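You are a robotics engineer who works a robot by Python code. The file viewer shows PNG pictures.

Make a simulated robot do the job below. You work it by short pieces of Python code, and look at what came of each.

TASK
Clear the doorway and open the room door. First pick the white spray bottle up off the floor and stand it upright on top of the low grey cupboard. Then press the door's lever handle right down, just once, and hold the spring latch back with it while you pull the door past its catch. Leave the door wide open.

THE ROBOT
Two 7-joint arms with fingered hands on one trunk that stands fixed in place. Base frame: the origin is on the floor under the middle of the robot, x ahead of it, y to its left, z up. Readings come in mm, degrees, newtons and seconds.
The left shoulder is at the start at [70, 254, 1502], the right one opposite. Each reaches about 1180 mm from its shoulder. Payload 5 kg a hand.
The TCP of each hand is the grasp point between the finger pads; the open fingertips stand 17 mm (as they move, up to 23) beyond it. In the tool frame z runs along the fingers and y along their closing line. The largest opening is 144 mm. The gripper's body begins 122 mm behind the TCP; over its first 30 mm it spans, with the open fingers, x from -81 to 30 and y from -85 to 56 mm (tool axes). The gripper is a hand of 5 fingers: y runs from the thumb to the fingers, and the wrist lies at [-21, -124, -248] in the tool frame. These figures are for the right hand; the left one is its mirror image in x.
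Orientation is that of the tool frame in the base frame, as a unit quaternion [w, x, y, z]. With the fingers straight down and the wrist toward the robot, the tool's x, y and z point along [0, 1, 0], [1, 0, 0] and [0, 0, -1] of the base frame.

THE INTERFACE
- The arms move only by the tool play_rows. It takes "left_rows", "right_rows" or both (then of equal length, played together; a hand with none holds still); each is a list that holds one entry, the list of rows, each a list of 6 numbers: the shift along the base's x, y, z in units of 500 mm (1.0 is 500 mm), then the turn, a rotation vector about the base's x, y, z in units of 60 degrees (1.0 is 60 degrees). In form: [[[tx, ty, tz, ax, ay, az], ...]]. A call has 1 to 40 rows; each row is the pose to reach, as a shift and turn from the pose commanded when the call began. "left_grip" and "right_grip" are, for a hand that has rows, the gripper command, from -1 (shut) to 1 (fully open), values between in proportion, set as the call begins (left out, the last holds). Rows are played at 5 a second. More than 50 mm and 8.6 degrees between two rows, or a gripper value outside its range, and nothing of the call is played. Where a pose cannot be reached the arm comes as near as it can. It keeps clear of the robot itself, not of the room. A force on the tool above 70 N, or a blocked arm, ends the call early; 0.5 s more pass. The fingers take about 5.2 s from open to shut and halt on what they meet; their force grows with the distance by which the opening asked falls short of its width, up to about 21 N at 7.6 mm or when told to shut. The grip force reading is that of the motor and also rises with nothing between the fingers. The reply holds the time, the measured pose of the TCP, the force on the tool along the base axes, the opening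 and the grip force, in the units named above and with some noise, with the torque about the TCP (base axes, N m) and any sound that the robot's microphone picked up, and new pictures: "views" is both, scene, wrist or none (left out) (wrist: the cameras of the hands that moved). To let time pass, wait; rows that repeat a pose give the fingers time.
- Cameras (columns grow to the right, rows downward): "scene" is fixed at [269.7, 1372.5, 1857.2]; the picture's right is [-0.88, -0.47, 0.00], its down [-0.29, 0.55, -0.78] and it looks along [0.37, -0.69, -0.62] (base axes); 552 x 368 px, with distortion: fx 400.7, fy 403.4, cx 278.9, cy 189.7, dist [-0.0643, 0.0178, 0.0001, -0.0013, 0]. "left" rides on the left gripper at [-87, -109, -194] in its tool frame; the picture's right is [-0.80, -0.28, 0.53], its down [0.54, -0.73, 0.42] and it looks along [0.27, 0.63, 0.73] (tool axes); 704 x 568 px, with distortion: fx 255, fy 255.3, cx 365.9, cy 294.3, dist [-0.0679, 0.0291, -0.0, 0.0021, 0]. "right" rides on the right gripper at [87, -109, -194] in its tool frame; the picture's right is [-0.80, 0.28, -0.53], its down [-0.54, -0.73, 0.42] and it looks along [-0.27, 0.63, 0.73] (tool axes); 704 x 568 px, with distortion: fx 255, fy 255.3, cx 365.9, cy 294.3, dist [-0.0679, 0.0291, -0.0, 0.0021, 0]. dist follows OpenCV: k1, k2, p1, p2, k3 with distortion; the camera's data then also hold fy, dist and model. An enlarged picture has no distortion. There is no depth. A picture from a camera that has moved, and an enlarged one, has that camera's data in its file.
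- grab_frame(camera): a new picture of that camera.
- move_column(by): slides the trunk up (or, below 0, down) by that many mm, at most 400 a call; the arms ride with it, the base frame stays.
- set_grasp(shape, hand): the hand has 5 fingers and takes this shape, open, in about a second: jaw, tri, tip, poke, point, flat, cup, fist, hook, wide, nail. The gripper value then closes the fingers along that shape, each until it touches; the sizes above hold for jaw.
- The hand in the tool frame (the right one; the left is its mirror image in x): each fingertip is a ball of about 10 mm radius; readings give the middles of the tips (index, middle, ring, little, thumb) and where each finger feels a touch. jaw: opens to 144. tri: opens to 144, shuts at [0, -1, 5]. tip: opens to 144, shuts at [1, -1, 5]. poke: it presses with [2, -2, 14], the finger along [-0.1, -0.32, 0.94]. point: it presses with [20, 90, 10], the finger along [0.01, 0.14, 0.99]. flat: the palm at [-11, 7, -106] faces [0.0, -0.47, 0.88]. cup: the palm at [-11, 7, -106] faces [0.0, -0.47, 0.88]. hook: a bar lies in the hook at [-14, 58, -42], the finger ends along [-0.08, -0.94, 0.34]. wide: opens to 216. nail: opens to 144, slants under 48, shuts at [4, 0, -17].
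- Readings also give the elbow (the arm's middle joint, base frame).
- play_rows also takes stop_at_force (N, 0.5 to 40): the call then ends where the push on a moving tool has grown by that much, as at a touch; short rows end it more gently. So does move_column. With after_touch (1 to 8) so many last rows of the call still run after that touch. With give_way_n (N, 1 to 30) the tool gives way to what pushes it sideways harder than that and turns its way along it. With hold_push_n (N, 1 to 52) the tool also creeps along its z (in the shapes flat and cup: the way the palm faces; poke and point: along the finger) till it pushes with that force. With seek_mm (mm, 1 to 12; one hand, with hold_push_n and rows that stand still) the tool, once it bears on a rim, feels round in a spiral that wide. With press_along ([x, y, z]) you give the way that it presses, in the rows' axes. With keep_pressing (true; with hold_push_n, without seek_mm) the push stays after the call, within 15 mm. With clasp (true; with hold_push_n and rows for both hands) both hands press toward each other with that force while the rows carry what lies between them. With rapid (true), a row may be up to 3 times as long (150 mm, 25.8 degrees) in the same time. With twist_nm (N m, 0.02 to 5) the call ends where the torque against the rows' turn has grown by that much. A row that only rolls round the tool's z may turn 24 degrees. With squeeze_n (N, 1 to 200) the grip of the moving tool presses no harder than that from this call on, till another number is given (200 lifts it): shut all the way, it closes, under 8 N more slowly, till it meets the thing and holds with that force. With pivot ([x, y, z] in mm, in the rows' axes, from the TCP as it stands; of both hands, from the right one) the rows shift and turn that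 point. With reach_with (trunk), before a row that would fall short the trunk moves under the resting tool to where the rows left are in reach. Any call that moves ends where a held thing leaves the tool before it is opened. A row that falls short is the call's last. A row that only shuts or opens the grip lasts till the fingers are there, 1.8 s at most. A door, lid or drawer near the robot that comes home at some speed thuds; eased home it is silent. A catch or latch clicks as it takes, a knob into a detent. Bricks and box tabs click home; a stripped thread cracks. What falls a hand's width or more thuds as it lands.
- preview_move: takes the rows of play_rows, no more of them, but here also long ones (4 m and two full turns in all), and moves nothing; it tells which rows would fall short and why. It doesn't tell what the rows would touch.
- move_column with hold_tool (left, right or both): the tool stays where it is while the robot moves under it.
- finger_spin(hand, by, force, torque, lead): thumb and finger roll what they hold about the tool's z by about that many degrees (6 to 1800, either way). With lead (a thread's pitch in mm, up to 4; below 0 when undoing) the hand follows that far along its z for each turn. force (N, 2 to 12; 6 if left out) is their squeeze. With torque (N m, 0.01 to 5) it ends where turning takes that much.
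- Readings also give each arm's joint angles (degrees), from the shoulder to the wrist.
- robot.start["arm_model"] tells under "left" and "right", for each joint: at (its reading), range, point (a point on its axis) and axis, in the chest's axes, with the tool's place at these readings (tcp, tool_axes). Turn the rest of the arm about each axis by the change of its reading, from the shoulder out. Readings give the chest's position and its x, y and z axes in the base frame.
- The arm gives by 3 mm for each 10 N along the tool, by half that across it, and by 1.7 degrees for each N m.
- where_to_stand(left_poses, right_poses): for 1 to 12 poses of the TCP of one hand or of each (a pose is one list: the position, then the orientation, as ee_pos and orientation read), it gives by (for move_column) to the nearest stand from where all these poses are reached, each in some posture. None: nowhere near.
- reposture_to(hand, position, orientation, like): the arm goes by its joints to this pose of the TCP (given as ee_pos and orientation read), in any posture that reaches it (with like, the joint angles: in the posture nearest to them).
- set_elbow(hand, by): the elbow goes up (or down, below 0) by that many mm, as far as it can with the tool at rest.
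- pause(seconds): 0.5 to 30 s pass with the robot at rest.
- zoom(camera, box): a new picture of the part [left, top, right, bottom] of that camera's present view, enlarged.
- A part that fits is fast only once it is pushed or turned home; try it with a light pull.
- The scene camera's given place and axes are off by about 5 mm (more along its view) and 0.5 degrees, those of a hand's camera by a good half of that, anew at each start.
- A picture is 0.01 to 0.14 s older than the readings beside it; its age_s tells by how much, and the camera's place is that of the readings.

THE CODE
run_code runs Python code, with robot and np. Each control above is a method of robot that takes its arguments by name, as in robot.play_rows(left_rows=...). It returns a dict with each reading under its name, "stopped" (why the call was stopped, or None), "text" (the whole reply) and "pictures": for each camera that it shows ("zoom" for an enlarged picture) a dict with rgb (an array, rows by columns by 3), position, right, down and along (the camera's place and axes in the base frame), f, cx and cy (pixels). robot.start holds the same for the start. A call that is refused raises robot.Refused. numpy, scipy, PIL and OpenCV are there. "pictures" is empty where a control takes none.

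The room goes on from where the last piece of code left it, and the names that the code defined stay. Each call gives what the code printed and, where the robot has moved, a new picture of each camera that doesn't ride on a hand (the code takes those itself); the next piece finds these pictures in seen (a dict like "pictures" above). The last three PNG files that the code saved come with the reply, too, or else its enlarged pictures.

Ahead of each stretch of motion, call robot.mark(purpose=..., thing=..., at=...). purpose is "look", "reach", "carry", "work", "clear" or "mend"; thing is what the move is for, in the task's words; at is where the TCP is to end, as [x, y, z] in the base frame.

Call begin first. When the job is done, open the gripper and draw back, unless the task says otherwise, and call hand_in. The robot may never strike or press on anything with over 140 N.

Request:
begin()

```text
The code runs in /workdir/runs/start0.
time_s: 0.0
left_ee_pos: [479.3, 430.8, 1210.5]
left_orientation: [0.0, 0.707, 0.707, -0.001]
left_ft_force: [0.3, 0.2, 0.2]
left_ft_torque: [-0.02, 0.0, -0.04]
left_opening: 143.6
left_finger_force: 0.1
left_shape: jaw
left_fingertips: [[-9.0, 81.3, 4.6], [15.8, 82.0, 5.8], [38.9, 83.3, -0.5], [61.0, 79.7, -26.1], [-0.2, -83.5, 3.4]]
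left_joint angles: [-14.2, 52.2, 27.1, 144.5, 52.8, -92.2, 28.7]
left_elbow: [33.5, 633.6, 1230.6]
right_ee_pos: [830.3, -82.4, 1173.9]
right_orientation: [0.0, 0.706, 0.708, -0.002]
right_ft_force: [0.9, -0.1, -0.9]
right_ft_torque: [-0.01, -0.02, 0.02]
right_opening: 143.6
right_finger_force: 0.0
right_shape: jaw
right_fingertips: [[9.6, 80.8, 4.7], [-16.2, 80.9, 6.4], [-39.0, 82.9, 0.3], [-60.8, 79.6, -25.6], [0.4, -82.7, 3.3]]
right_joint angles: [46.3, 15.2, -36.0, 96.9, 17.7, -95.1, 36.6]
right_elbow: [423.9, -355.6, 1206.6]
trunk travel left (down, up): [-599.0, 341.0]
chest position: [6.8, 3.5, 1501.7]
chest axes: [[1.0, 0.0004, -0.0045], [-0.0004, 1.0, -0.0017], [0.0045, 0.0017, 1.0]]
at 0 s; pictures: scene
```

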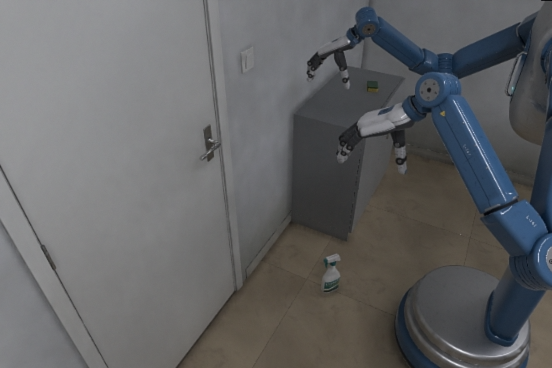

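```python
import json
from PIL import Image
print({k:(v if k not in('pictures','text') else None) for k,v in robot.start.items()})
print({k:v for k,v in robot.start['pictures']['scene'].items() if k!='rgb'})
S0=robot.start['pictures']['scene']
L0=robot.grab_frame(camera='left'); R0=robot.grab_frame(camera='right')
print(L0['text']);
L0=L0['pictures']['left'];R0=R0['pictures']['right']
Image.fromarray(S0['rgb']).resize((1656,1104),Image.LANCZOS).save('s0.png')
Image.fromarray(L0['rgb']).resize((1408,1136),Image.LANCZOS).save('l0.png')
Image.fromarray(R0['rgb']).resize((1408,1136),Image.LANCZOS).save('r0.png')
print({k:v for k,v in L0.items() if k!='rgb'});print({k:v for k,v in R0.items() if k!='rgb'})
```

```text
{'stopped': None, 'text': None, 'time_s': 0.0, 'left_ee_pos': [479.3, 430.8, 1210.5], 'left_orientation': [0.0, 0.707, 0.707, -0.001], 'left_ft_force': [0.3, 0.2, 0.2], 'left_ft_torque': [-0.02, 0.0, -0.04], 'left_opening': 143.6, 'left_finger_force': 0.1, 'left_shape': 'jaw', 'left_fingertips': [[-9.0, 81.3, 4.6], [15.8, 82.0, 5.8], [38.9, 83.3, -0.5], [61.0, 79.7, -26.1], [-0.2, -83.5, 3.4]], 'left_joint angles': [-14.2, 52.2, 27.1, 144.5, 52.8, -92.2, 28.7], 'left_elbow': [33.5, 633.6, 1230.6], 'right_ee_pos': [830.3, -82.4, 1173.9], 'right_orientation': [0.0, 0.706, 0.708, -0.002], 'right_ft_force': [0.9, -0.1, -0.9], 'right_ft_torque': [-0.01, -0.02, 0.02], 'right_opening': 143.6, 'right_finger_force': 0.0, 'right_shape': 'jaw', 'right_fingertips': [[9.6, 80.8, 4.7], [-16.2, 80.9, 6.4], [-39.0, 82.9, 0.3], [-60.8, 79.6, -25.6], [0.4, -82.7, 3.3]], 'right_joint angles': [46.3, 15.2, -36.0, 96.9, 17.7, -95.1, 36.6], 'right_elbow': [423.9, -355.6, 1206.6], 'trunk travel left (down, up)': [-599.0, 341.0], 'chest position': [6.8, 3.5, 1501.7], 'chest axes': [[1.0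, 0.0004, -0.0045], [-0.0004, 1.0, -0.0017], [0.0045, 0.0017, 1.0]], 'pictures': None, 'arm_model': {'left': {'at': [-14.18, 52.21, 27.11, 144.46, 52.77, -92.23, 28.75], 'range': [[-66.0, 170.0], [-23.0, 147.0], [-147.0, 147.0], [2.0, 144.0], [-164.0, 164.0], [-115.0, 115.0], [-172.0, 172.0]], 'point': [[63.3, 169.1, 1.0], [63.3, 251.1, 1.2], [42.6, 362.2, -82.2], [27.7, 631.3, -271.8], [144.9, 588.8, -202.4], [342.4, 447.3, -37.3], [375.8, 447.4, -81.0]], 'axis': [[0.0, -1.0, -0.0017], [0.9706, 0.0004, -0.2406], [0.1475, -0.7913, 0.5934], [0.2731, -0.5441, -0.7933], [-0.6725, 0.4816, -0.5619], [-0.3824, -0.8762, -0.2934], [-0.607, -0.0013, 0.7947]], 'slides': [False, False, False, False, False, False, False], 'tcp': [468.3, 426.4, -284.8], 'tool_axes': [[0.0001, 1.0, 0.0017], [1.0, -0.0002, 0.0065], [0.0065, 0.0017, -1.0]]}, 'right': {'at': [46.28, 15.18, -35.97, 96.87, 17.69, -95.14, 36.61], 'range': [[-66.0, 170.0], [-23.0, 147.0], [-147.0, 147.0], [2.0, 144.0], [-164.0, 164.0], [-115.0, 115.0], [-172.0, 172.0]], 'point': [[63.3, -174.3, 0.4], [63.3, -256.3, 0.3], [161.7, -292.9, -93.0], [414.7, -358.4, -293.6], [522.1, -283.1, -237.6], [692.4, -108.9, -73.4], [725.8, -108.7, -117.1]], 'axis': [[0.0, -1.0, -0.0017], [-0.6878, 0.0012, -0.7259], [0.7005, -0.2606, -0.6643], [0.2502, -0.7821, 0.5707], [0.5797, 0.5931, 0.5587], [0.474, -0.8032, 0.3609], [0.6081, 0.0022, -0.7938]], 'slides': [False, False, False, False, False, False, False], 'tcp': [818.6, -86.9, -320.6], 'tool_axes': [[-0.0007, 1.0, 0.0023], [1.0, 0.0007, 0.0079], [0.0079, 0.0023, -1.0]]}}}
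{'position': array([ 269.7, 1372.5, 1857.2]), 'right': array([-0.8819, -0.4715,  0.    ]), 'down': array([-0.2923,  0.5467, -0.7847]), 'along': array([ 0.37  , -0.692 , -0.6199]), 'f': 400.7, 'cx': 278.9, 'cy': 189.7, 'fy': 403.4, 'dist': array([-0.0643,  0.0178,  0.0001, -0.0013,  0.    ]), 'model': 'radial', 'age_s': 0.036}
taken
{'position': array([ 370.1,  345. , 1403.5]), 'right': array([-0.2834, -0.7975, -0.5326]), 'down': array([-0.7267,  0.541 , -0.4233]), 'along': array([ 0.6256,  0.2671, -0.7329]), 'f': 255.0, 'cx': 365.9, 'cy': 294.3, 'fy': 255.3, 'dist': array([-0.0679,  0.0291, -0.    ,  0.0021,  0.    ]), 'model': 'radial', 'age_s': 0.031}
{'position': array([ 719.7,    4.2, 1367. ]), 'right': array([ 0.2856, -0.7958,  0.534 ]), 'down': array([-0.7255, -0.5436, -0.4221]), 'along': array([ 0.6263, -0.2669, -0.7325]), 'f': 255.0, 'cx': 365.9, 'cy': 294.3, 'fy': 255.3, 'dist': array([-0.0679,  0.0291, -0.    ,  0.0021,  0.    ]), 'model': 'radial', 'age_s': 0.042}
at 0 s; pictures: s0.png, l0.png, r0.png
```

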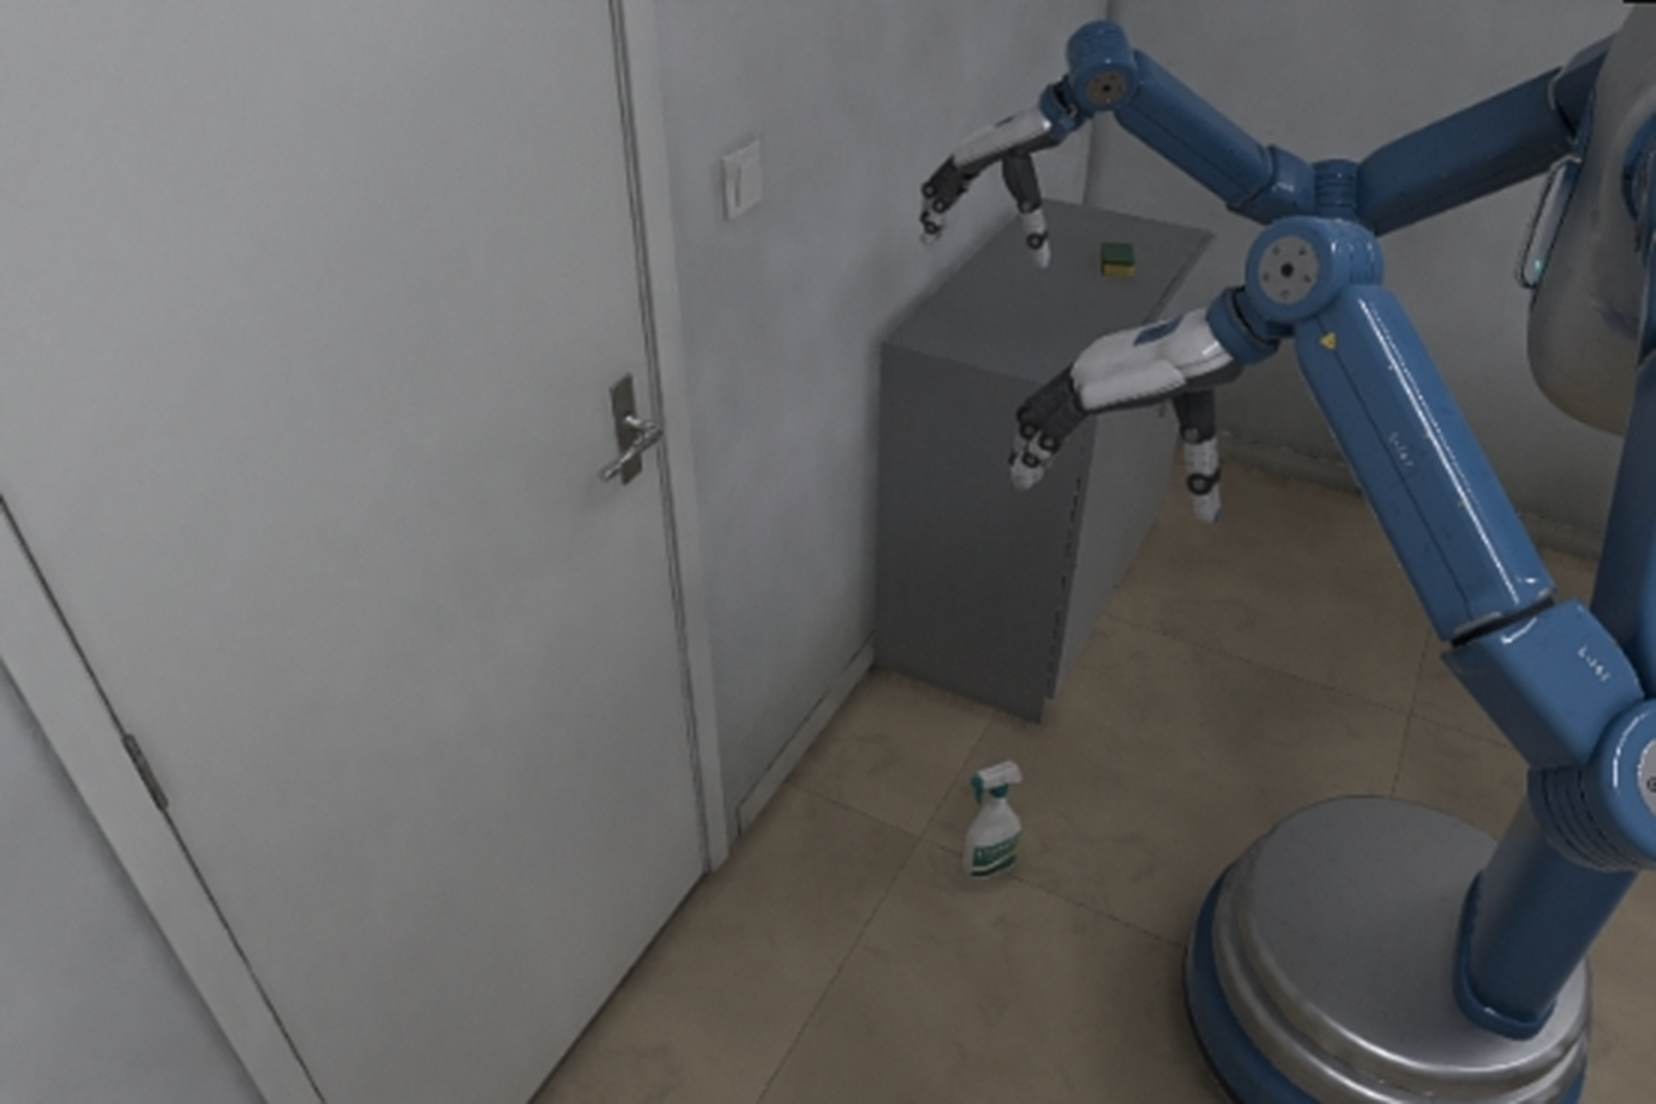

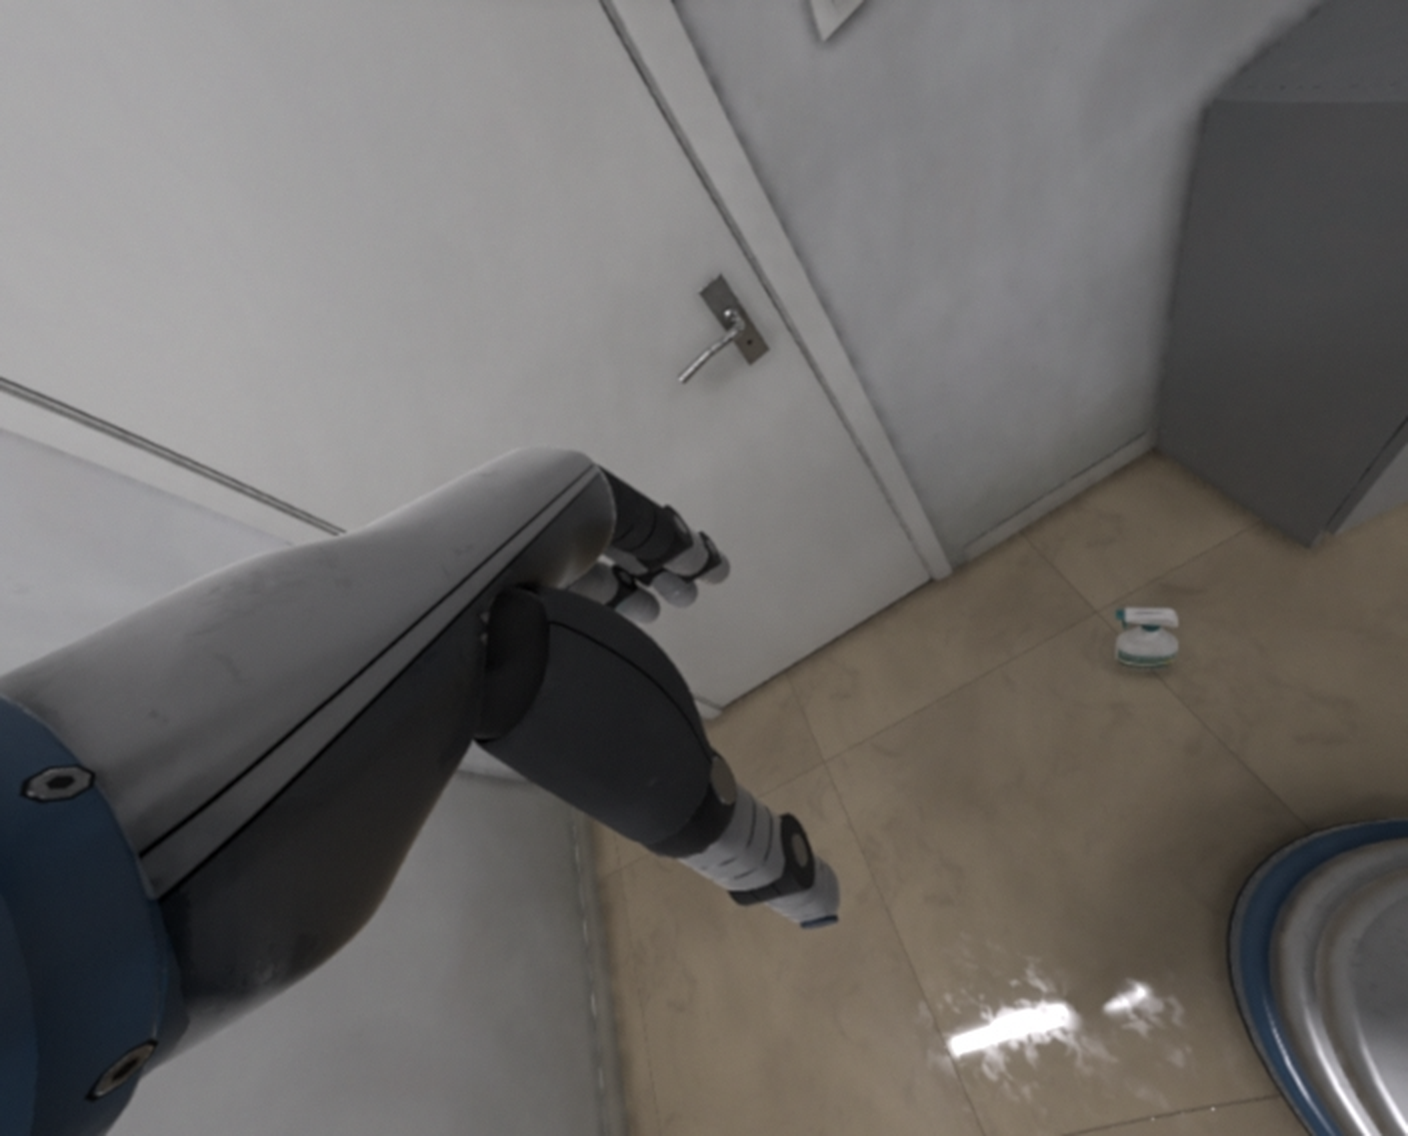

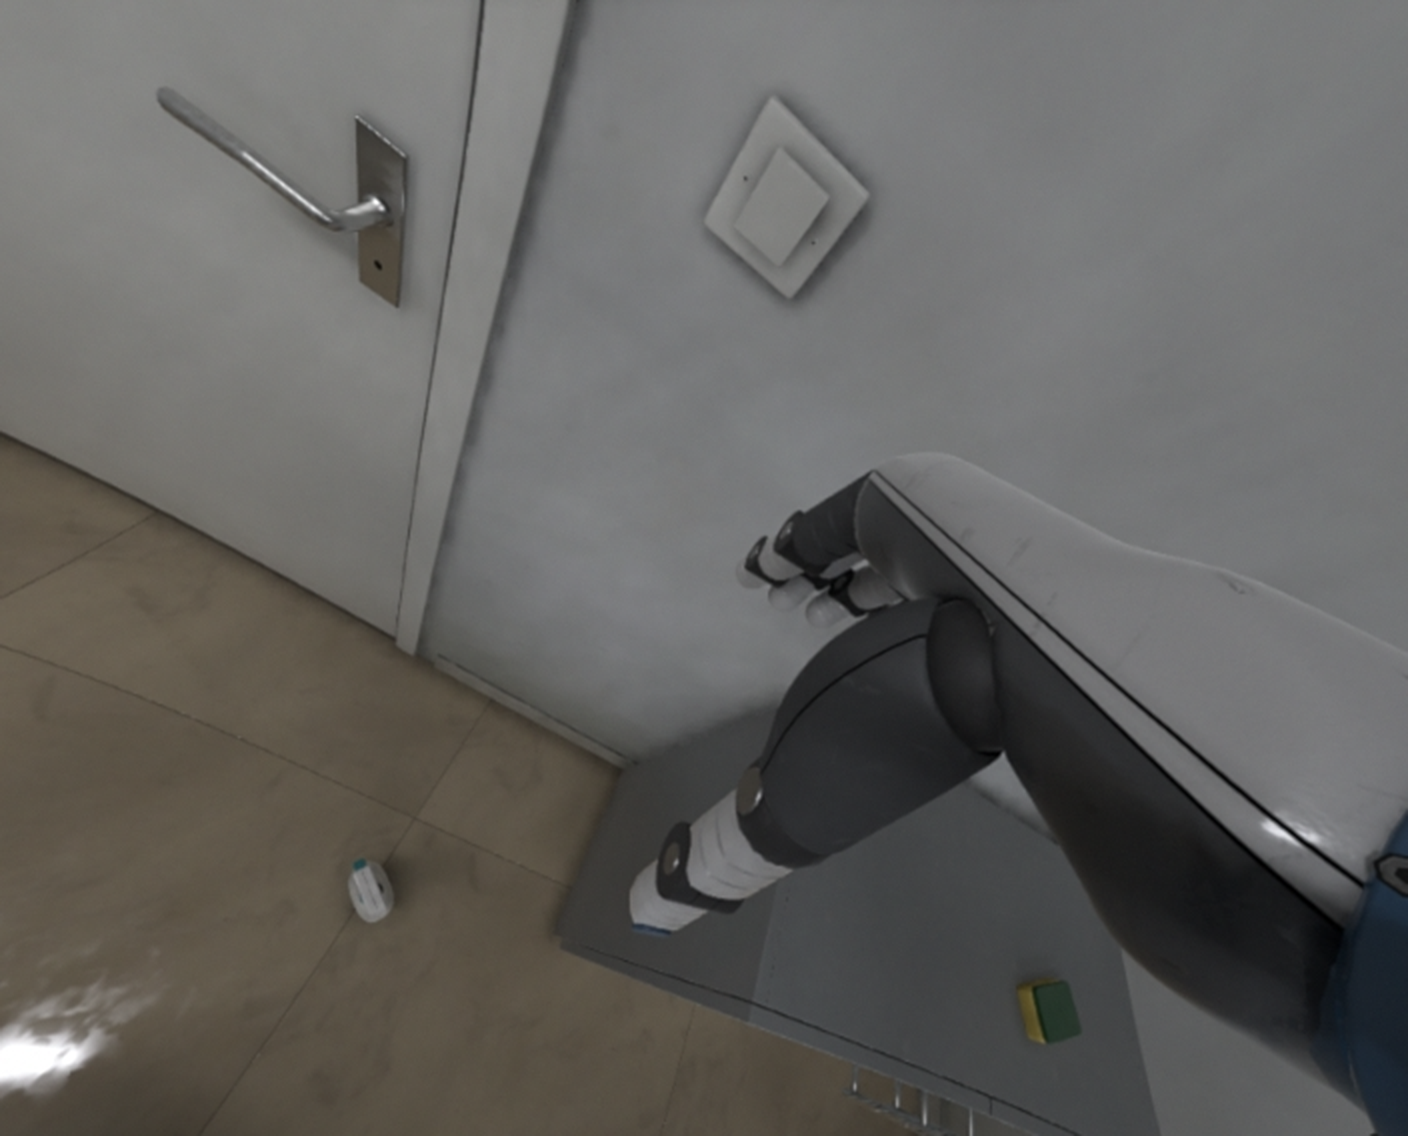

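```python
import cv2
from scipy.spatial.transform import Rotation as Rot
np.set_printoptions(precision=3,suppress=True,linewidth=150)
def ray(P,u,v):
    K=np.array([[P['f'],0,P['cx']],[0,P.get('fy',P['f']),P['cy']],[0,0,1]])
    d=P.get('dist',None)
    d=np.zeros(5) if d is None else np.array(d,float)
    x,y=cv2.undistortPointsIter(np.array([[[u,v]]],float),K,d,None,None,(3,100,1e-9))[0,0]
    r=x*np.array(P['right'])+y*np.array(P['down'])+np.array(P['along'])
    return np.array(P['position'],float),r/np.linalg.norm(r)
def proj(P,X):
    X=np.atleast_2d(np.array(X,float))-np.array(P['position'])
    c=np.stack([X@np.array(P['right']),X@np.array(P['down']),X@np.array(P['along'])],1)
    K=np.array([[P['f'],0,P['cx']],[0,P.get('fy',P['f']),P['cy']],[0,0,1]])
    d=P.get('dist',None)
    d=np.zeros(5) if d is None else np.array(d,float)
    return cv2.projectPoints(c,np.zeros(3),np.zeros(3),K,d)[0][:,0]
def tri(*rs):
    A=np.zeros((3,3));b=np.zeros(3)
    for o,d in rs:
        M=np.eye(3)-np.outer(d,d);A+=M;b+=M@o
    X=np.linalg.solve(A,b)
    return X,[round(float(np.linalg.norm(np.cross(X-o,d))),1) for o,d in rs]
def hit(r,ax,val):
    o,d=r;return o+d*(val-o[ax])/d[ax]
def sr(P,u,v,s): return ray(P,(u+.5)/s-.5,(v+.5)/s-.5)
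def zoom(cam,box,name):
    Z=robot.zoom(camera=cam,box=box)['pictures']['zoom']
    Image.fromarray(Z['rgb']).save(name);print(name,Z['rgb'].shape,{k:v for k,v in Z.items() if k!='rgb'})
    return Z
Zs=zoom('scene',[300,242,360,302],'zs.png')
Zl=zoom('left',[543,288,603,348],'zl.png')
Zr=zoom('right',[155,415,215,475],'zr.png')
# coarse
for n,s,l,r in [('cup corner top back',(885,342),(1208,100),None),('cup floor back',(874,665),(1155,447),(624,768)),('cup floor front',(1042,722),(1311,547),(560,946)),('door bottom latch',(708,872),(932,580),(396,638)),('lever tip',(603,476),(682,380),(163,95)),('sponge',(1118,252),None,(1056,1010)),('plate tl',(610,387),(700,293),(356,116)),('plate tr',(631,372),(721,274),(406,155)),('plate br',(641,470),(769,348),(398,307))]:
    rs=[]
    if s: rs.append(sr(S0,*s,3))
    if l: rs.append(sr(L0,*l,2))
    if r: rs.append(sr(R0,*r,2))
    print(n,tri(*rs))
```

```text
zs.png (372, 552, 3) {'position': array([ 269.7, 1372.5, 1857.2]), 'right': array([-0.882, -0.471,  0.   ]), 'down': array([-0.292,  0.547, -0.785]), 'along': array([ 0.37 , -0.692, -0.62 ]), 'f': 2470.1, 'cx': -41.4, 'cy': -320.9, 'age_s': 0.036}
zl.png (570, 704, 3) {'position': array([ 370.1,  345. , 1403.5]), 'right': array([-0.283, -0.797, -0.533]), 'down': array([-0.727,  0.541, -0.423]), 'along': array([ 0.626,  0.267, -0.733]), 'f': 2339.4, 'cx': -1602.7, 'cy': 59.7, 'age_s': 0.031}
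zr.png (570, 704, 3) {'position': array([ 719.7,    4.2, 1367. ]), 'right': array([ 0.286, -0.796,  0.534]), 'down': array([-0.726, -0.544, -0.422]), 'along': array([ 0.626, -0.267, -0.733]), 'f': 2276.4, 'cx': 2036.9, 'cy': -1113.2, 'age_s': 0.042}
cup corner top back (array([1091.589, -343.851,  855.01 ]), [7.2, 7.2])
cup floor back (array([1117.268, -373.674,   61.879]), [3.7, 1.9, 4.9])
cup floor front (array([ 728.554, -395.421,   50.929]), [0.5, 11.3, 11.5])
door bottom latch (array([1135.317,  260.043,   51.474]), [2.2, 3.9, 1.8])
lever tip (array([1093.297,  433.817, 1029.654]), [10.3, 7.9, 3.1])
sponge (array([ 828.893, -785.782,  909.672]), [14.7, 14.7])
plate tl (array([1145.537,  339.215, 1088.497]), [12.5, 8.8, 4.7])
plate tr (array([1142.939,  299.263, 1090.745]), [12.5, 9.9, 4.4])
plate br (array([1143.696,  299.599,  945.878]), [8.5, 6.1, 5.2])
at 0 s; pictures: zs.png, zl.png, zr.png
```

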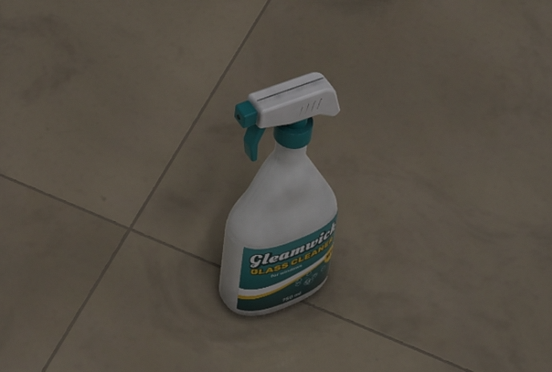

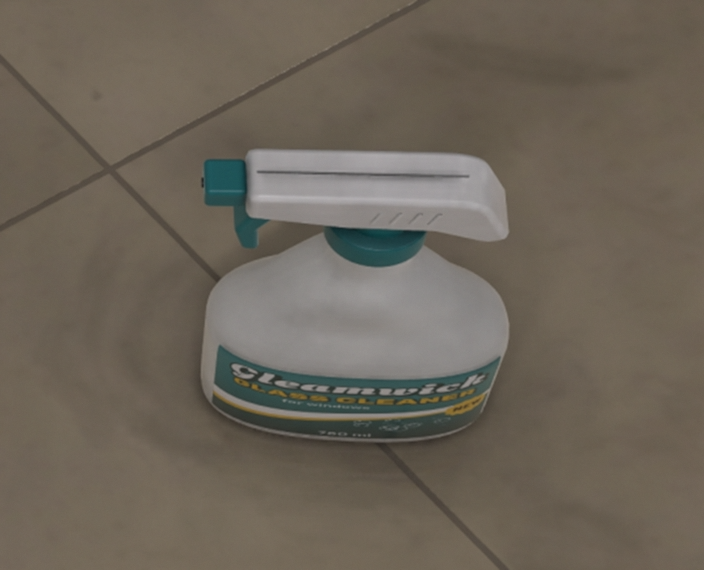

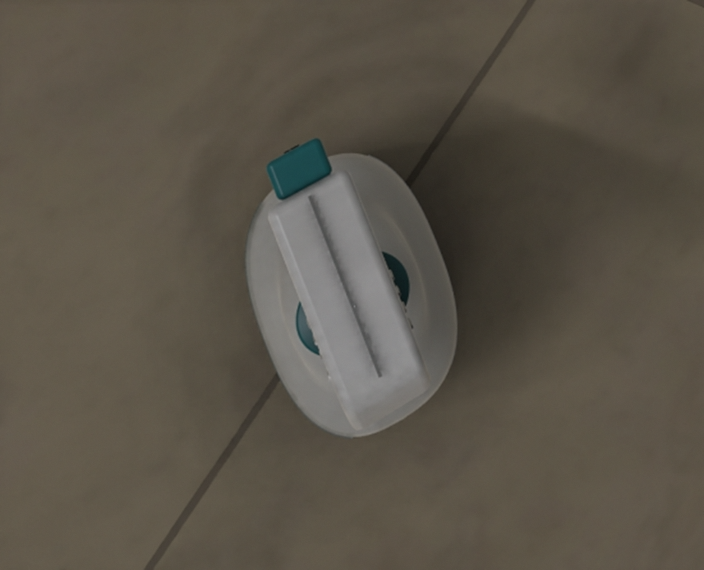

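```python
print('line front',tri(ray(Zs,257,100),ray(Zl,258,172),ray(Zr,311,196)))
print('line back',tri(ray(Zs,323,79),ray(Zl,469,177),ray(Zr,380,377)))
print('line front LR',tri(ray(Zl,258,172),ray(Zr,311,196)))
print('line back LR',tri(ray(Zl,469,177),ray(Zr,380,377)))
print('cross',tri(ray(Zs,132,228),ray(Zl,112,170),sr(R0,415,818,2)),hit(ray(Zs,132,228),2,0),hit(ray(Zl,112,170),2,0),hit(sr(R0,415,818,2),2,0))
Hs=zoom('scene',[180,117,240,167],'hs.png')
Hl=zoom('left',[330,130,400,200],'hl.png')
Hr=zoom('right',[70,30,250,170],'hr.png')
```

```text
line front (array([711.736,  23.488, 304.318]), [2.7, 2.7, 2.4])
line back (array([674.086, -28.385, 300.033]), [3.6, 2.4, 2.6])
line front LR (array([714.176,  23.016, 294.111]), [0.4, 0.4])
line back LR (array([676.521, -28.978, 291.822]), [0.4, 0.4])
cross (array([826.008,  -2.035,  47.001]), [2.5, 0.9, 2.9]) [838.211 -38.888  -0.   ] [841.047 -13.393   0.   ] [832.75   -1.748   0.   ]
hs.png (372, 552, 3) {'position': array([ 269.7, 1372.5, 1857.2]), 'right': array([-0.882, -0.471,  0.   ]), 'down': array([-0.292,  0.547, -0.785]), 'along': array([ 0.37 , -0.692, -0.62 ]), 'f': 2978.3, 'cx': 790.0, 'cy': 539.8, 'age_s': 0.036}
hl.png (570, 704, 3) {'position': array([ 370.1,  345. , 1403.5]), 'right': array([-0.283, -0.797, -0.533]), 'down': array([-0.727,  0.541, -0.423]), 'along': array([ 0.626,  0.267, -0.733]), 'f': 1978.2, 'cx': 361.3, 'cy': 1306.3, 'age_s': 0.031}
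hr.png (570, 704, 3) {'position': array([ 719.7,    4.2, 1367. ]), 'right': array([ 0.286, -0.796,  0.534]), 'down': array([-0.726, -0.544, -0.422]), 'along': array([ 0.626, -0.267, -0.733]), 'f': 952.8, 'cx': 1150.2, 'cy': 1036.9, 'age_s': 0.042}
at 0 s; pictures: hs.png, hl.png, hr.png
```

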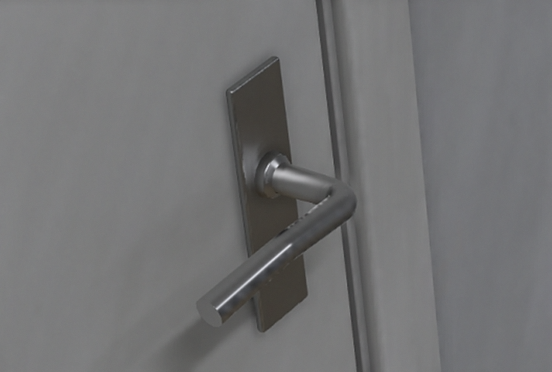

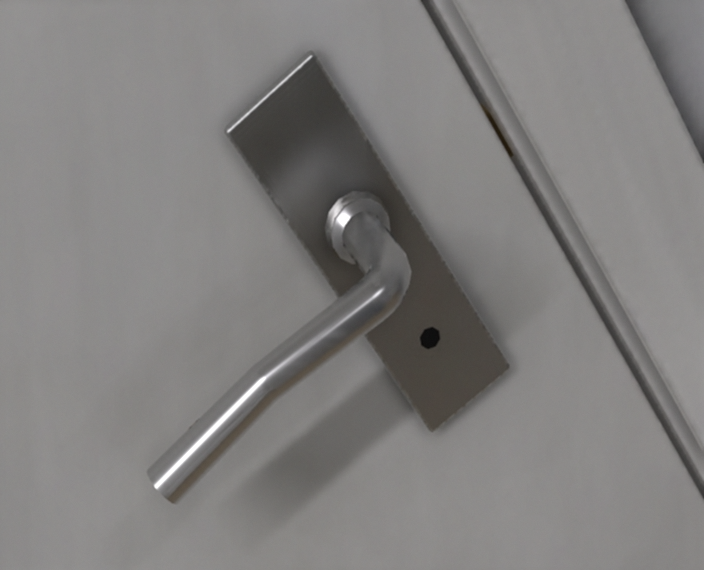

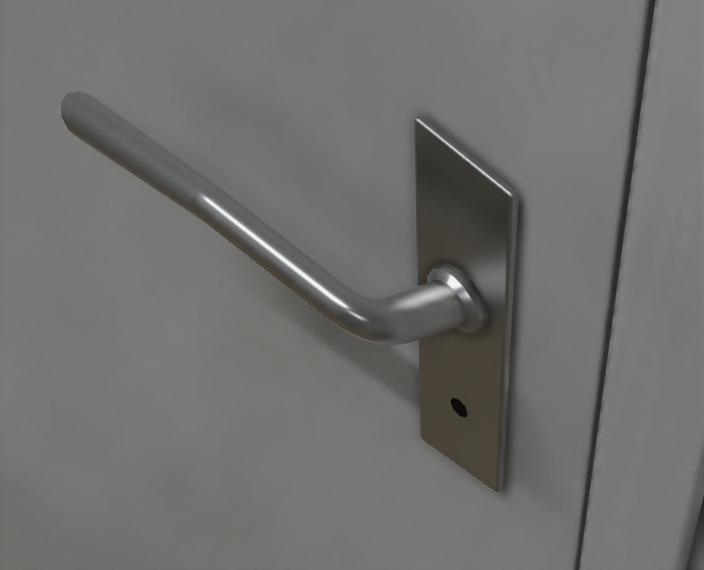

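```python
Fs=zoom('scene',[222,205,362,300],'fs.png')
Fl=zoom('left',[450,180,690,370],'fl.png')
Fr=zoom('right',[150,300,380,490],'fr.png')
```

```text
fs.png (372, 552, 3) {'position': array([ 269.7, 1372.5, 1857.2]), 'right': array([-0.882, -0.471,  0.   ]), 'down': array([-0.292,  0.547, -0.785]), 'along': array([ 0.37 , -0.692, -0.62 ]), 'f': 1567.1, 'cx': 223.9, 'cy': -59.6, 'age_s': 0.036}
fl.png (570, 704, 3) {'position': array([ 370.1,  345. , 1403.5]), 'right': array([-0.283, -0.797, -0.533]), 'down': array([-0.727,  0.541, -0.423]), 'along': array([ 0.626,  0.267, -0.733]), 'f': 726.1, 'cx': -240.7, 'cy': 341.8, 'age_s': 0.031}
fr.png (570, 704, 3) {'position': array([ 719.7,    4.2, 1367. ]), 'right': array([ 0.286, -0.796,  0.534]), 'down': array([-0.726, -0.544, -0.422]), 'along': array([ 0.626, -0.267, -0.733]), 'f': 732.8, 'cx': 656.3, 'cy': -16.4, 'age_s': 0.042}
at 0 s; pictures: fs.png, fl.png, fr.png
```

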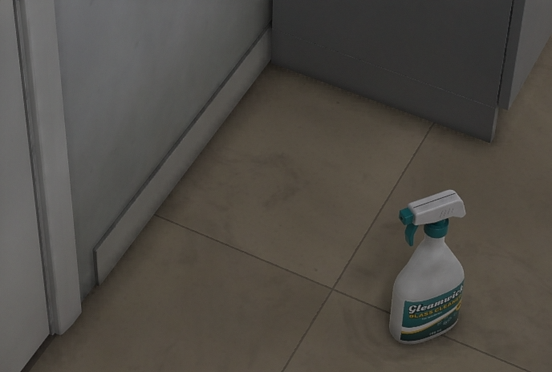

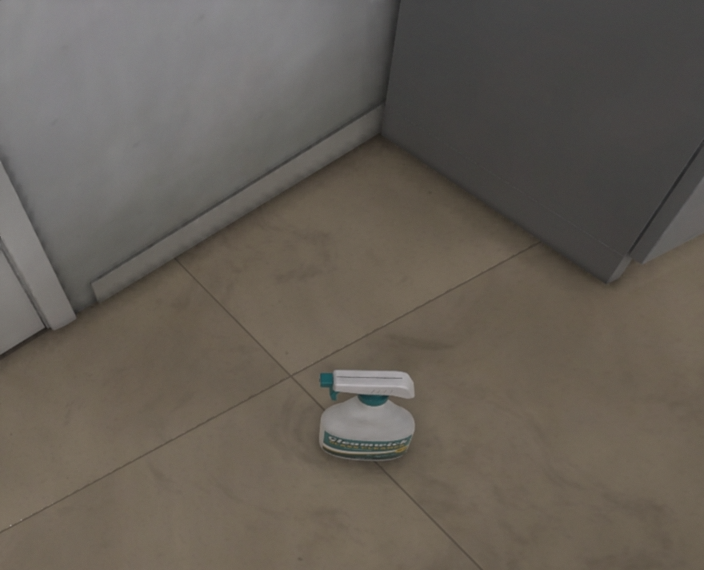

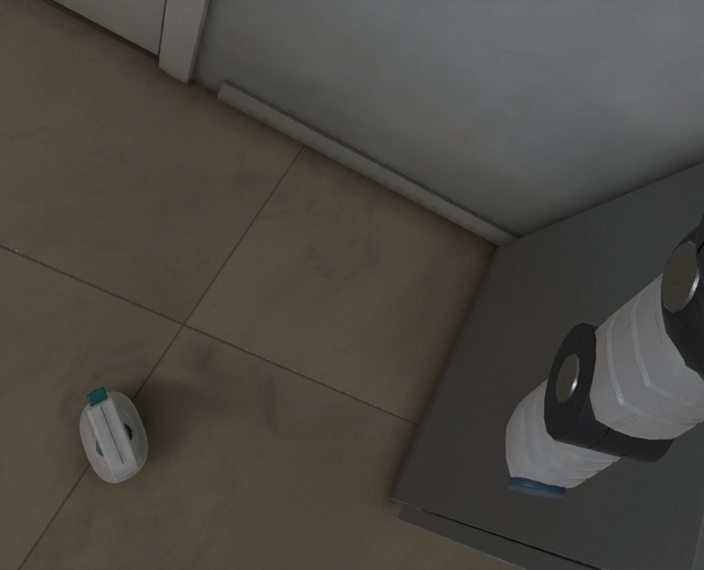

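```python
Ws=zoom('scene',[220,40,280,80],'ws.png')
Wl=zoom('left',[385,0,455,56],'wl.png')
Wr=zoom('right',[325,40,465,155],'wr.png')
```

```text
ws.png (372, 552, 3) {'position': array([ 269.7, 1372.5, 1857.2]), 'right': array([-0.882, -0.471,  0.   ]), 'down': array([-0.292,  0.547, -0.785]), 'along': array([ 0.37 , -0.692, -0.62 ]), 'f': 3652.3, 'cx': 541.1, 'cy': 1369.3, 'age_s': 0.036}
wl.png (570, 704, 3) {'position': array([ 370.1,  345. , 1403.5]), 'right': array([-0.283, -0.797, -0.533]), 'down': array([-0.727,  0.541, -0.423]), 'along': array([ 0.626,  0.267, -0.733]), 'f': 2462.3, 'cx': -184.2, 'cy': 2951.9, 'age_s': 0.031}
wr.png (570, 704, 3) {'position': array([ 719.7,    4.2, 1367. ]), 'right': array([ 0.286, -0.796,  0.534]), 'down': array([-0.726, -0.544, -0.422]), 'along': array([ 0.626, -0.267, -0.733]), 'f': 1182.0, 'cx': 214.9, 'cy': 1226.3, 'age_s': 0.042}
at 0 s; pictures: ws.png, wl.png, wr.png
```

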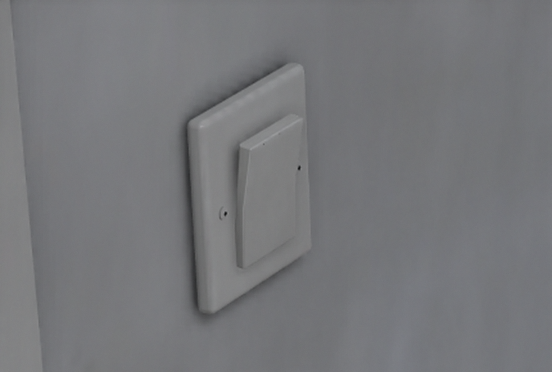

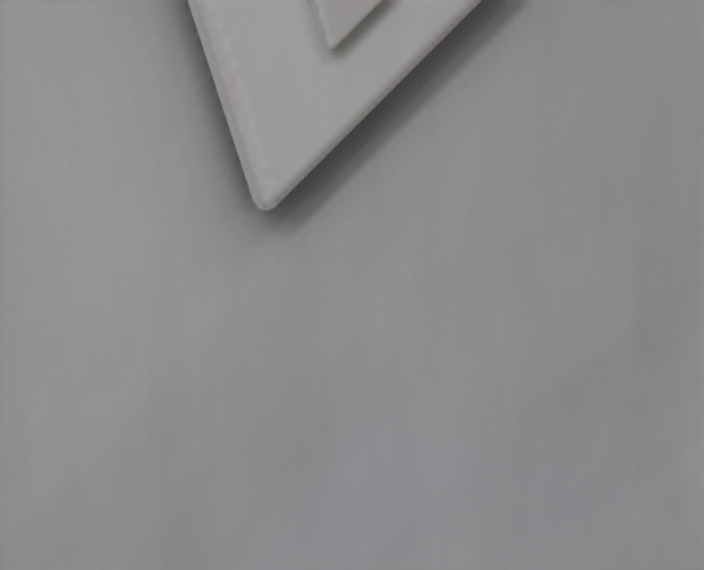

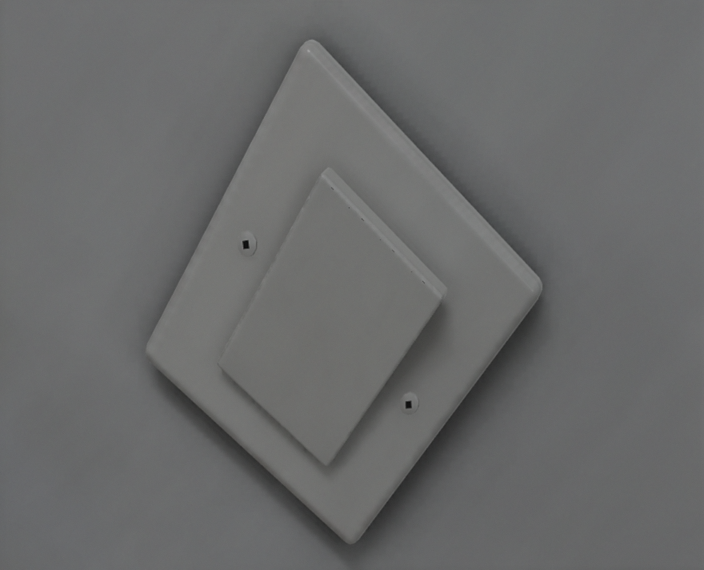

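```python
Cs=zoom('scene',[285,50,420,140],'cs.png')
Gs=zoom('scene',[0,215,120,295],'gs.png')
Ts=zoom('scene',[325,115,425,182],'ts.png')
```

```text
cs.png (372, 552, 3) {'position': array([ 269.7, 1372.5, 1857.2]), 'right': array([-0.882, -0.471,  0.   ]), 'down': array([-0.292,  0.547, -0.785]), 'along': array([ 0.37 , -0.692, -0.62 ]), 'f': 1609.5, 'cx': -24.5, 'cy': 568.6, 'age_s': 0.036}
gs.png (372, 552, 3) {'position': array([ 269.7, 1372.5, 1857.2]), 'right': array([-0.882, -0.471,  0.   ]), 'down': array([-0.292,  0.547, -0.785]), 'along': array([ 0.37 , -0.692, -0.62 ]), 'f': 1743.5, 'cx': 1249.0, 'cy': -103.5, 'age_s': 0.036}
ts.png (372, 552, 3) {'position': array([ 269.7, 1372.5, 1857.2]), 'right': array([-0.882, -0.471,  0.   ]), 'down': array([-0.292,  0.547, -0.785]), 'along': array([ 0.37 , -0.692, -0.62 ]), 'f': 2175.0, 'cx': -250.9, 'cy': 410.7, 'age_s': 0.036}
at 0 s; pictures: cs.png, gs.png, ts.png
```

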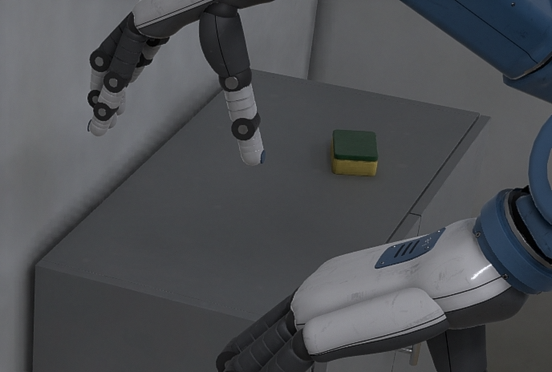

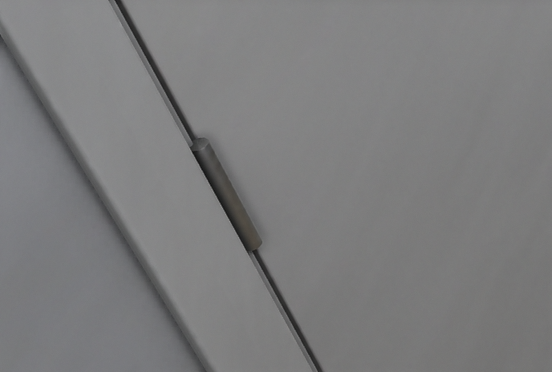

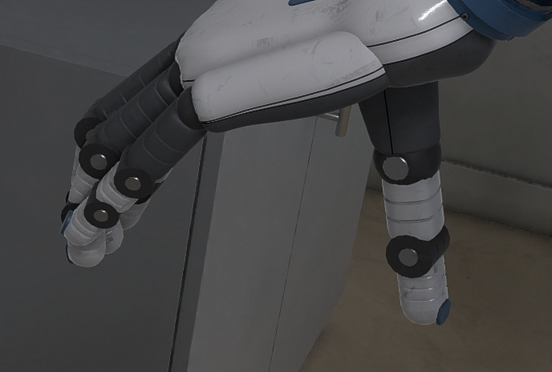

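```python
from scipy.optimize import least_squares
def qR(q): return Rot.from_quat([q[1],q[2],q[3],q[0]])
def Rq(R):
    x,y,z,w=R.as_quat();return [w,x,y,z]
st=robot.start
def tipw(st,h,i): return np.array(st[h+'_ee_pos'])+qR(st[h+'_orientation']).apply(st[h+'_fingertips'][i])
print(proj(Ts,tipw(st,'left',4)),proj(Cs,tipw(st,'right',4)),proj(Fr,tipw(st,'right',4)),proj(L0,tipw(st,'left',4))*2)
obs={
'bf':[('s',Zs,257,100),('l',Zl,258,172),('r',Zr,311,196)],
'bb':[('s',Zs,323,79),('l',Zl,469,177),('r',Zr,380,377)],
'F_cross':[('s',Zs,132,228),('l',Zl,112,170),('r',Fr,184,324)],
'F_wall':[('s',Fs,156,214),('l',Fl,176,258),('r',Fr,304,146)],
'F_cup':[('s',Fs,432,123),('l',Fl,540,241),('r',Fr,418,426)],
'F_frame':[('s',Fs,61,335),('l',Fl,53,330),('r',Fr,159,68)],
'F_frame2':[('s',Fs,81,312),('l',Fl,76,318),('r',Fr,188,83)],
'ptl':[('s',Hs,230,93),('l',Hl,228,132),('r',Hr,417,120)],
'ptr':[('s',Hs,278,58),('l',Hl,312,55),('r',Hr,512,196)],
'pbr':[('s',Hs,307,295),('l',Hl,509,367),('r',Hr,498,491)],
'pbl':[('s',Hs,263,333),('l',Hl,431,431),('r',Hr,421,436)],
'key':[('l',Hl,430,338),('r',Hr,459,407)],
'sw1':[('s',Ws,225,214),('r',Wr,246,244)],
'sw2':[('s',Ws,299,168),('r',Wr,408,405)],
'sw3':[('s',Ws,244,268),('l',Wl,331,49),('r',Wr,219,364)],
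'tip':[('s',Hs,209,313),('l',Hl,160,488),('r',Hr,74,110)],
'thl':[('s',Ts,424,302)],
'thr':[('s',Cs,252,154)],
}
fixed={'thl':tipw(st,'left',4),'thr':tipw(st,'right',4)}
def corr(P,c):
    Q=dict(P);M=np.stack([P['right'],P['down'],P['along']],1)
    Q['position']=P['position']+M@c[:3]
    M2=M@Rot.from_rotvec(np.radians(c[3:6])).as_matrix()
    Q['right'],Q['down'],Q['along']=M2.T
    return Q
def bundle(obs,freefloor):
    names=list(obs)
    X0=[fixed[n] if n in fixed else tri(*[ray(P,u,v) for c,P,u,v in obs[n]])[0] for n in names]
    def res(p):
        C={'s':p[:6],'l':p[6:12],'r':p[12:18]};fz=p[18];X=p[19:].reshape(-1,3)
        r=list(C['s']/[5,5,10,.5,.5,.5])+list(C['l']/[3,3,5,.3,.3,.3])+list(C['r']/[3,3,5,.3,.3,.3])+[fz/(1000 if freefloor else .5)]
        for n,x in zip(names,X):
            for c,P,u,v in obs[n]:
                r+=list((proj(corr(P,C[c]),x)[0]-[u,v])/(1.5 if n not in fixed else 4))
            if n.startswith('F_'): r.append((x[2]-fz)/1)
            if n in fixed: r+=list((x-fixed[n])/1.5)
        return np.array(r)
    s=least_squares(res,np.r_[np.zeros(19),np.ravel(X0)],x_scale='jac')
    p=s.x;print('cost',s.cost,len(s.fun),'\n',p[:18].reshape(3,6),p[18])
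    D=dict(zip(names,p[19:].reshape(-1,3)))
    for n in D:print(n,D[n])
    return {'s':p[:6],'l':p[6:12],'r':p[12:18]},D
C1,D1=bundle(obs,True);C,D=bundle(obs,False)
```

```text
[[406.52  328.239]] [[240.045 172.069]] [[544.942 419.379]] [[811.381 891.235]]
cost 8.22021754238388 124 
 [[-1.239  3.526  3.348 -0.489 -0.271 -0.119]
 [ 1.435  0.186 -3.125 -0.022 -0.168  0.386]
 [-0.4   -2.552  1.923 -0.007  0.262 -0.08 ]] -2.344524825392548
bf [718.821  19.716 266.838]
bb [680.185 -33.627 262.596]
F_cross [837.128  -8.222  -2.256]
F_wall [1140.824   -8.243   -2.226]
F_cup [ 838.605 -397.208   -2.392]
F_frame [1145.361  252.659   -2.359]
F_frame2 [1143.483  203.552   -2.489]
ptl [1154.246  342.336 1078.588]
ptr [1153.776  302.44  1078.854]
pbr [1153.633  302.546  930.969]
pbl [1153.436  343.291  931.145]
key [1152.328  322.752  964.793]
sw1 [1140.178   59.824 1242.946]
sw2 [1140.029   -2.339 1242.609]
sw3 [1138.347   50.061 1215.29 ]
tip [1102.932  439.36  1017.947]
thl [ 395.653  430.385 1207.498]
thr [ 747.468  -82.251 1170.765]
cost 8.24418220721966 124 
 [[-1.199  3.589  4.434 -0.474 -0.262 -0.112]
 [ 1.436  0.186 -3.215 -0.016 -0.177  0.381]
 [-0.58  -2.609  1.561 -0.003  0.249 -0.08 ]] -0.005114819026793237
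bf [718.528  20.173 268.447]
bb [679.948 -33.105 264.199]
F_cross [836.619  -7.618   0.069]
F_wall [1139.866   -7.641    0.114]
F_cup [ 838.111 -396.015   -0.053]
F_frame [1144.403  252.885   -0.023]
F_frame2 [1142.526  203.848   -0.153]
ptl [1153.504  342.377 1079.102]
ptr [1153.034  302.517 1079.367]
pbr [1152.864  302.632  931.661]
pbl [1152.668  343.337  931.836]
key [1151.567  322.817  965.441]
sw1 [1139.442   60.11  1243.27 ]
sw2 [1139.275   -1.983 1242.936]
sw3 [1137.61    50.366 1215.656]
tip [1102.237  439.319 1018.526]
thl [ 395.697  430.365 1207.537]
thr [ 747.448  -82.265 1170.78 ]
at 0 s; pictures: none, as the robot has not moved
```

```python
cs=lambda P:corr(P,C['s']);cl=lambda P:corr(P,C['l']);cr=lambda P:corr(P,C['r'])
print('cup top back',tri(ray(cs(Cs),35,265),sr(cl(L0),1213,100,2)))
print('cup floor front',tri(ray(cs(Fs),490,142),ray(cl(Fl),607,283),ray(cr(Fr),390,497)))
print('lever elbow',tri(ray(cs(Hs),343,198),ray(cl(Hl),390,285),ray(cr(Hr),378,322)))
print('lever kink',tri(ray(cl(Hl),262,383),ray(cr(Hr),200,197)))
print('rose',tri(ray(cs(Hs),272,174),ray(cl(Hl),357,227),ray(cr(Hr),456,298)))
for x in (1135,1145,1155):print('hinge',hit(ray(cs(Gs),201,144),0,x),hit(ray(cs(Gs),254,245),0,x))
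print('door bottom hinge side',hit(sr(cl(L0),722,709,2),2,5),hit(sr(cl(L0),932,579,2),2,5))
for x in (1145,1157):print('gap', hit(sr(cl(L0),0,380,2),0,x),hit(sr(cl(L0),345,532,2),0,x))
A1=zoom('left',[0,170,190,290],'a1.png')
A2=zoom('right',[350,380,610,568],'a2.png')
A3=zoom('left',[570,0,704,110],'a3.png')
```

```text
cup top back (array([1140.758, -403.79 ,  796.151]), [0.5, 0.5])
cup floor front (array([ 740.736, -402.106,   -3.793]), [0.3, 0.6, 0.3])
lever elbow (array([1104.366,  324.219, 1020.134]), [1.0, 1.9, 1.4])
lever kink (array([1093.672,  383.711, 1028.266]), [0.4, 0.4])
rose (array([1149.405,  322.827, 1021.486]), [0.1, 0.2, 0.2])
hinge [1135.    1048.837 1110.675] [1135.    1049.942 1022.734]
hinge [1145.    1045.096 1102.095] [1145.    1046.213 1013.136]
hinge [1155.    1041.354 1093.516] [1155.    1042.485 1003.539]
door bottom hinge side [1155.681 1051.621    5.   ] [1157.74   262.197    5.   ]
gap [1145.    1036.501 1534.703] [1145.    1033.764 1189.817]
gap [1157.    1047.203 1536.705] [1157.    1044.424 1186.495]
a1.png (570, 704, 3) {'position': array([ 370.1,  345. , 1403.5]), 'right': array([-0.283, -0.797, -0.533]), 'down': array([-0.727,  0.541, -0.423]), 'along': array([ 0.626,  0.267, -0.733]), 'f': 935.0, 'cx': 1369.8, 'cy': 530.1, 'age_s': 0.031}
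a2.png (570, 704, 3) {'position': array([ 719.7,    4.2, 1367. ]), 'right': array([ 0.286, -0.796,  0.534]), 'down': array([-0.726, -0.544, -0.422]), 'along': array([ 0.626, -0.267, -0.733]), 'f': 665.8, 'cx': 44.9, 'cy': -199.6, 'age_s': 0.042}
a3.png (570, 704, 3) {'position': array([ 370.1,  345. , 1403.5]), 'right': array([-0.283, -0.797, -0.533]), 'down': array([-0.727,  0.541, -0.423]), 'along': array([ 0.626,  0.267, -0.733]), 'f': 1268.9, 'cx': -998.2, 'cy': 1484.4, 'age_s': 0.031}
at 0 s; pictures: a1.png, a2.png, a3.png
```

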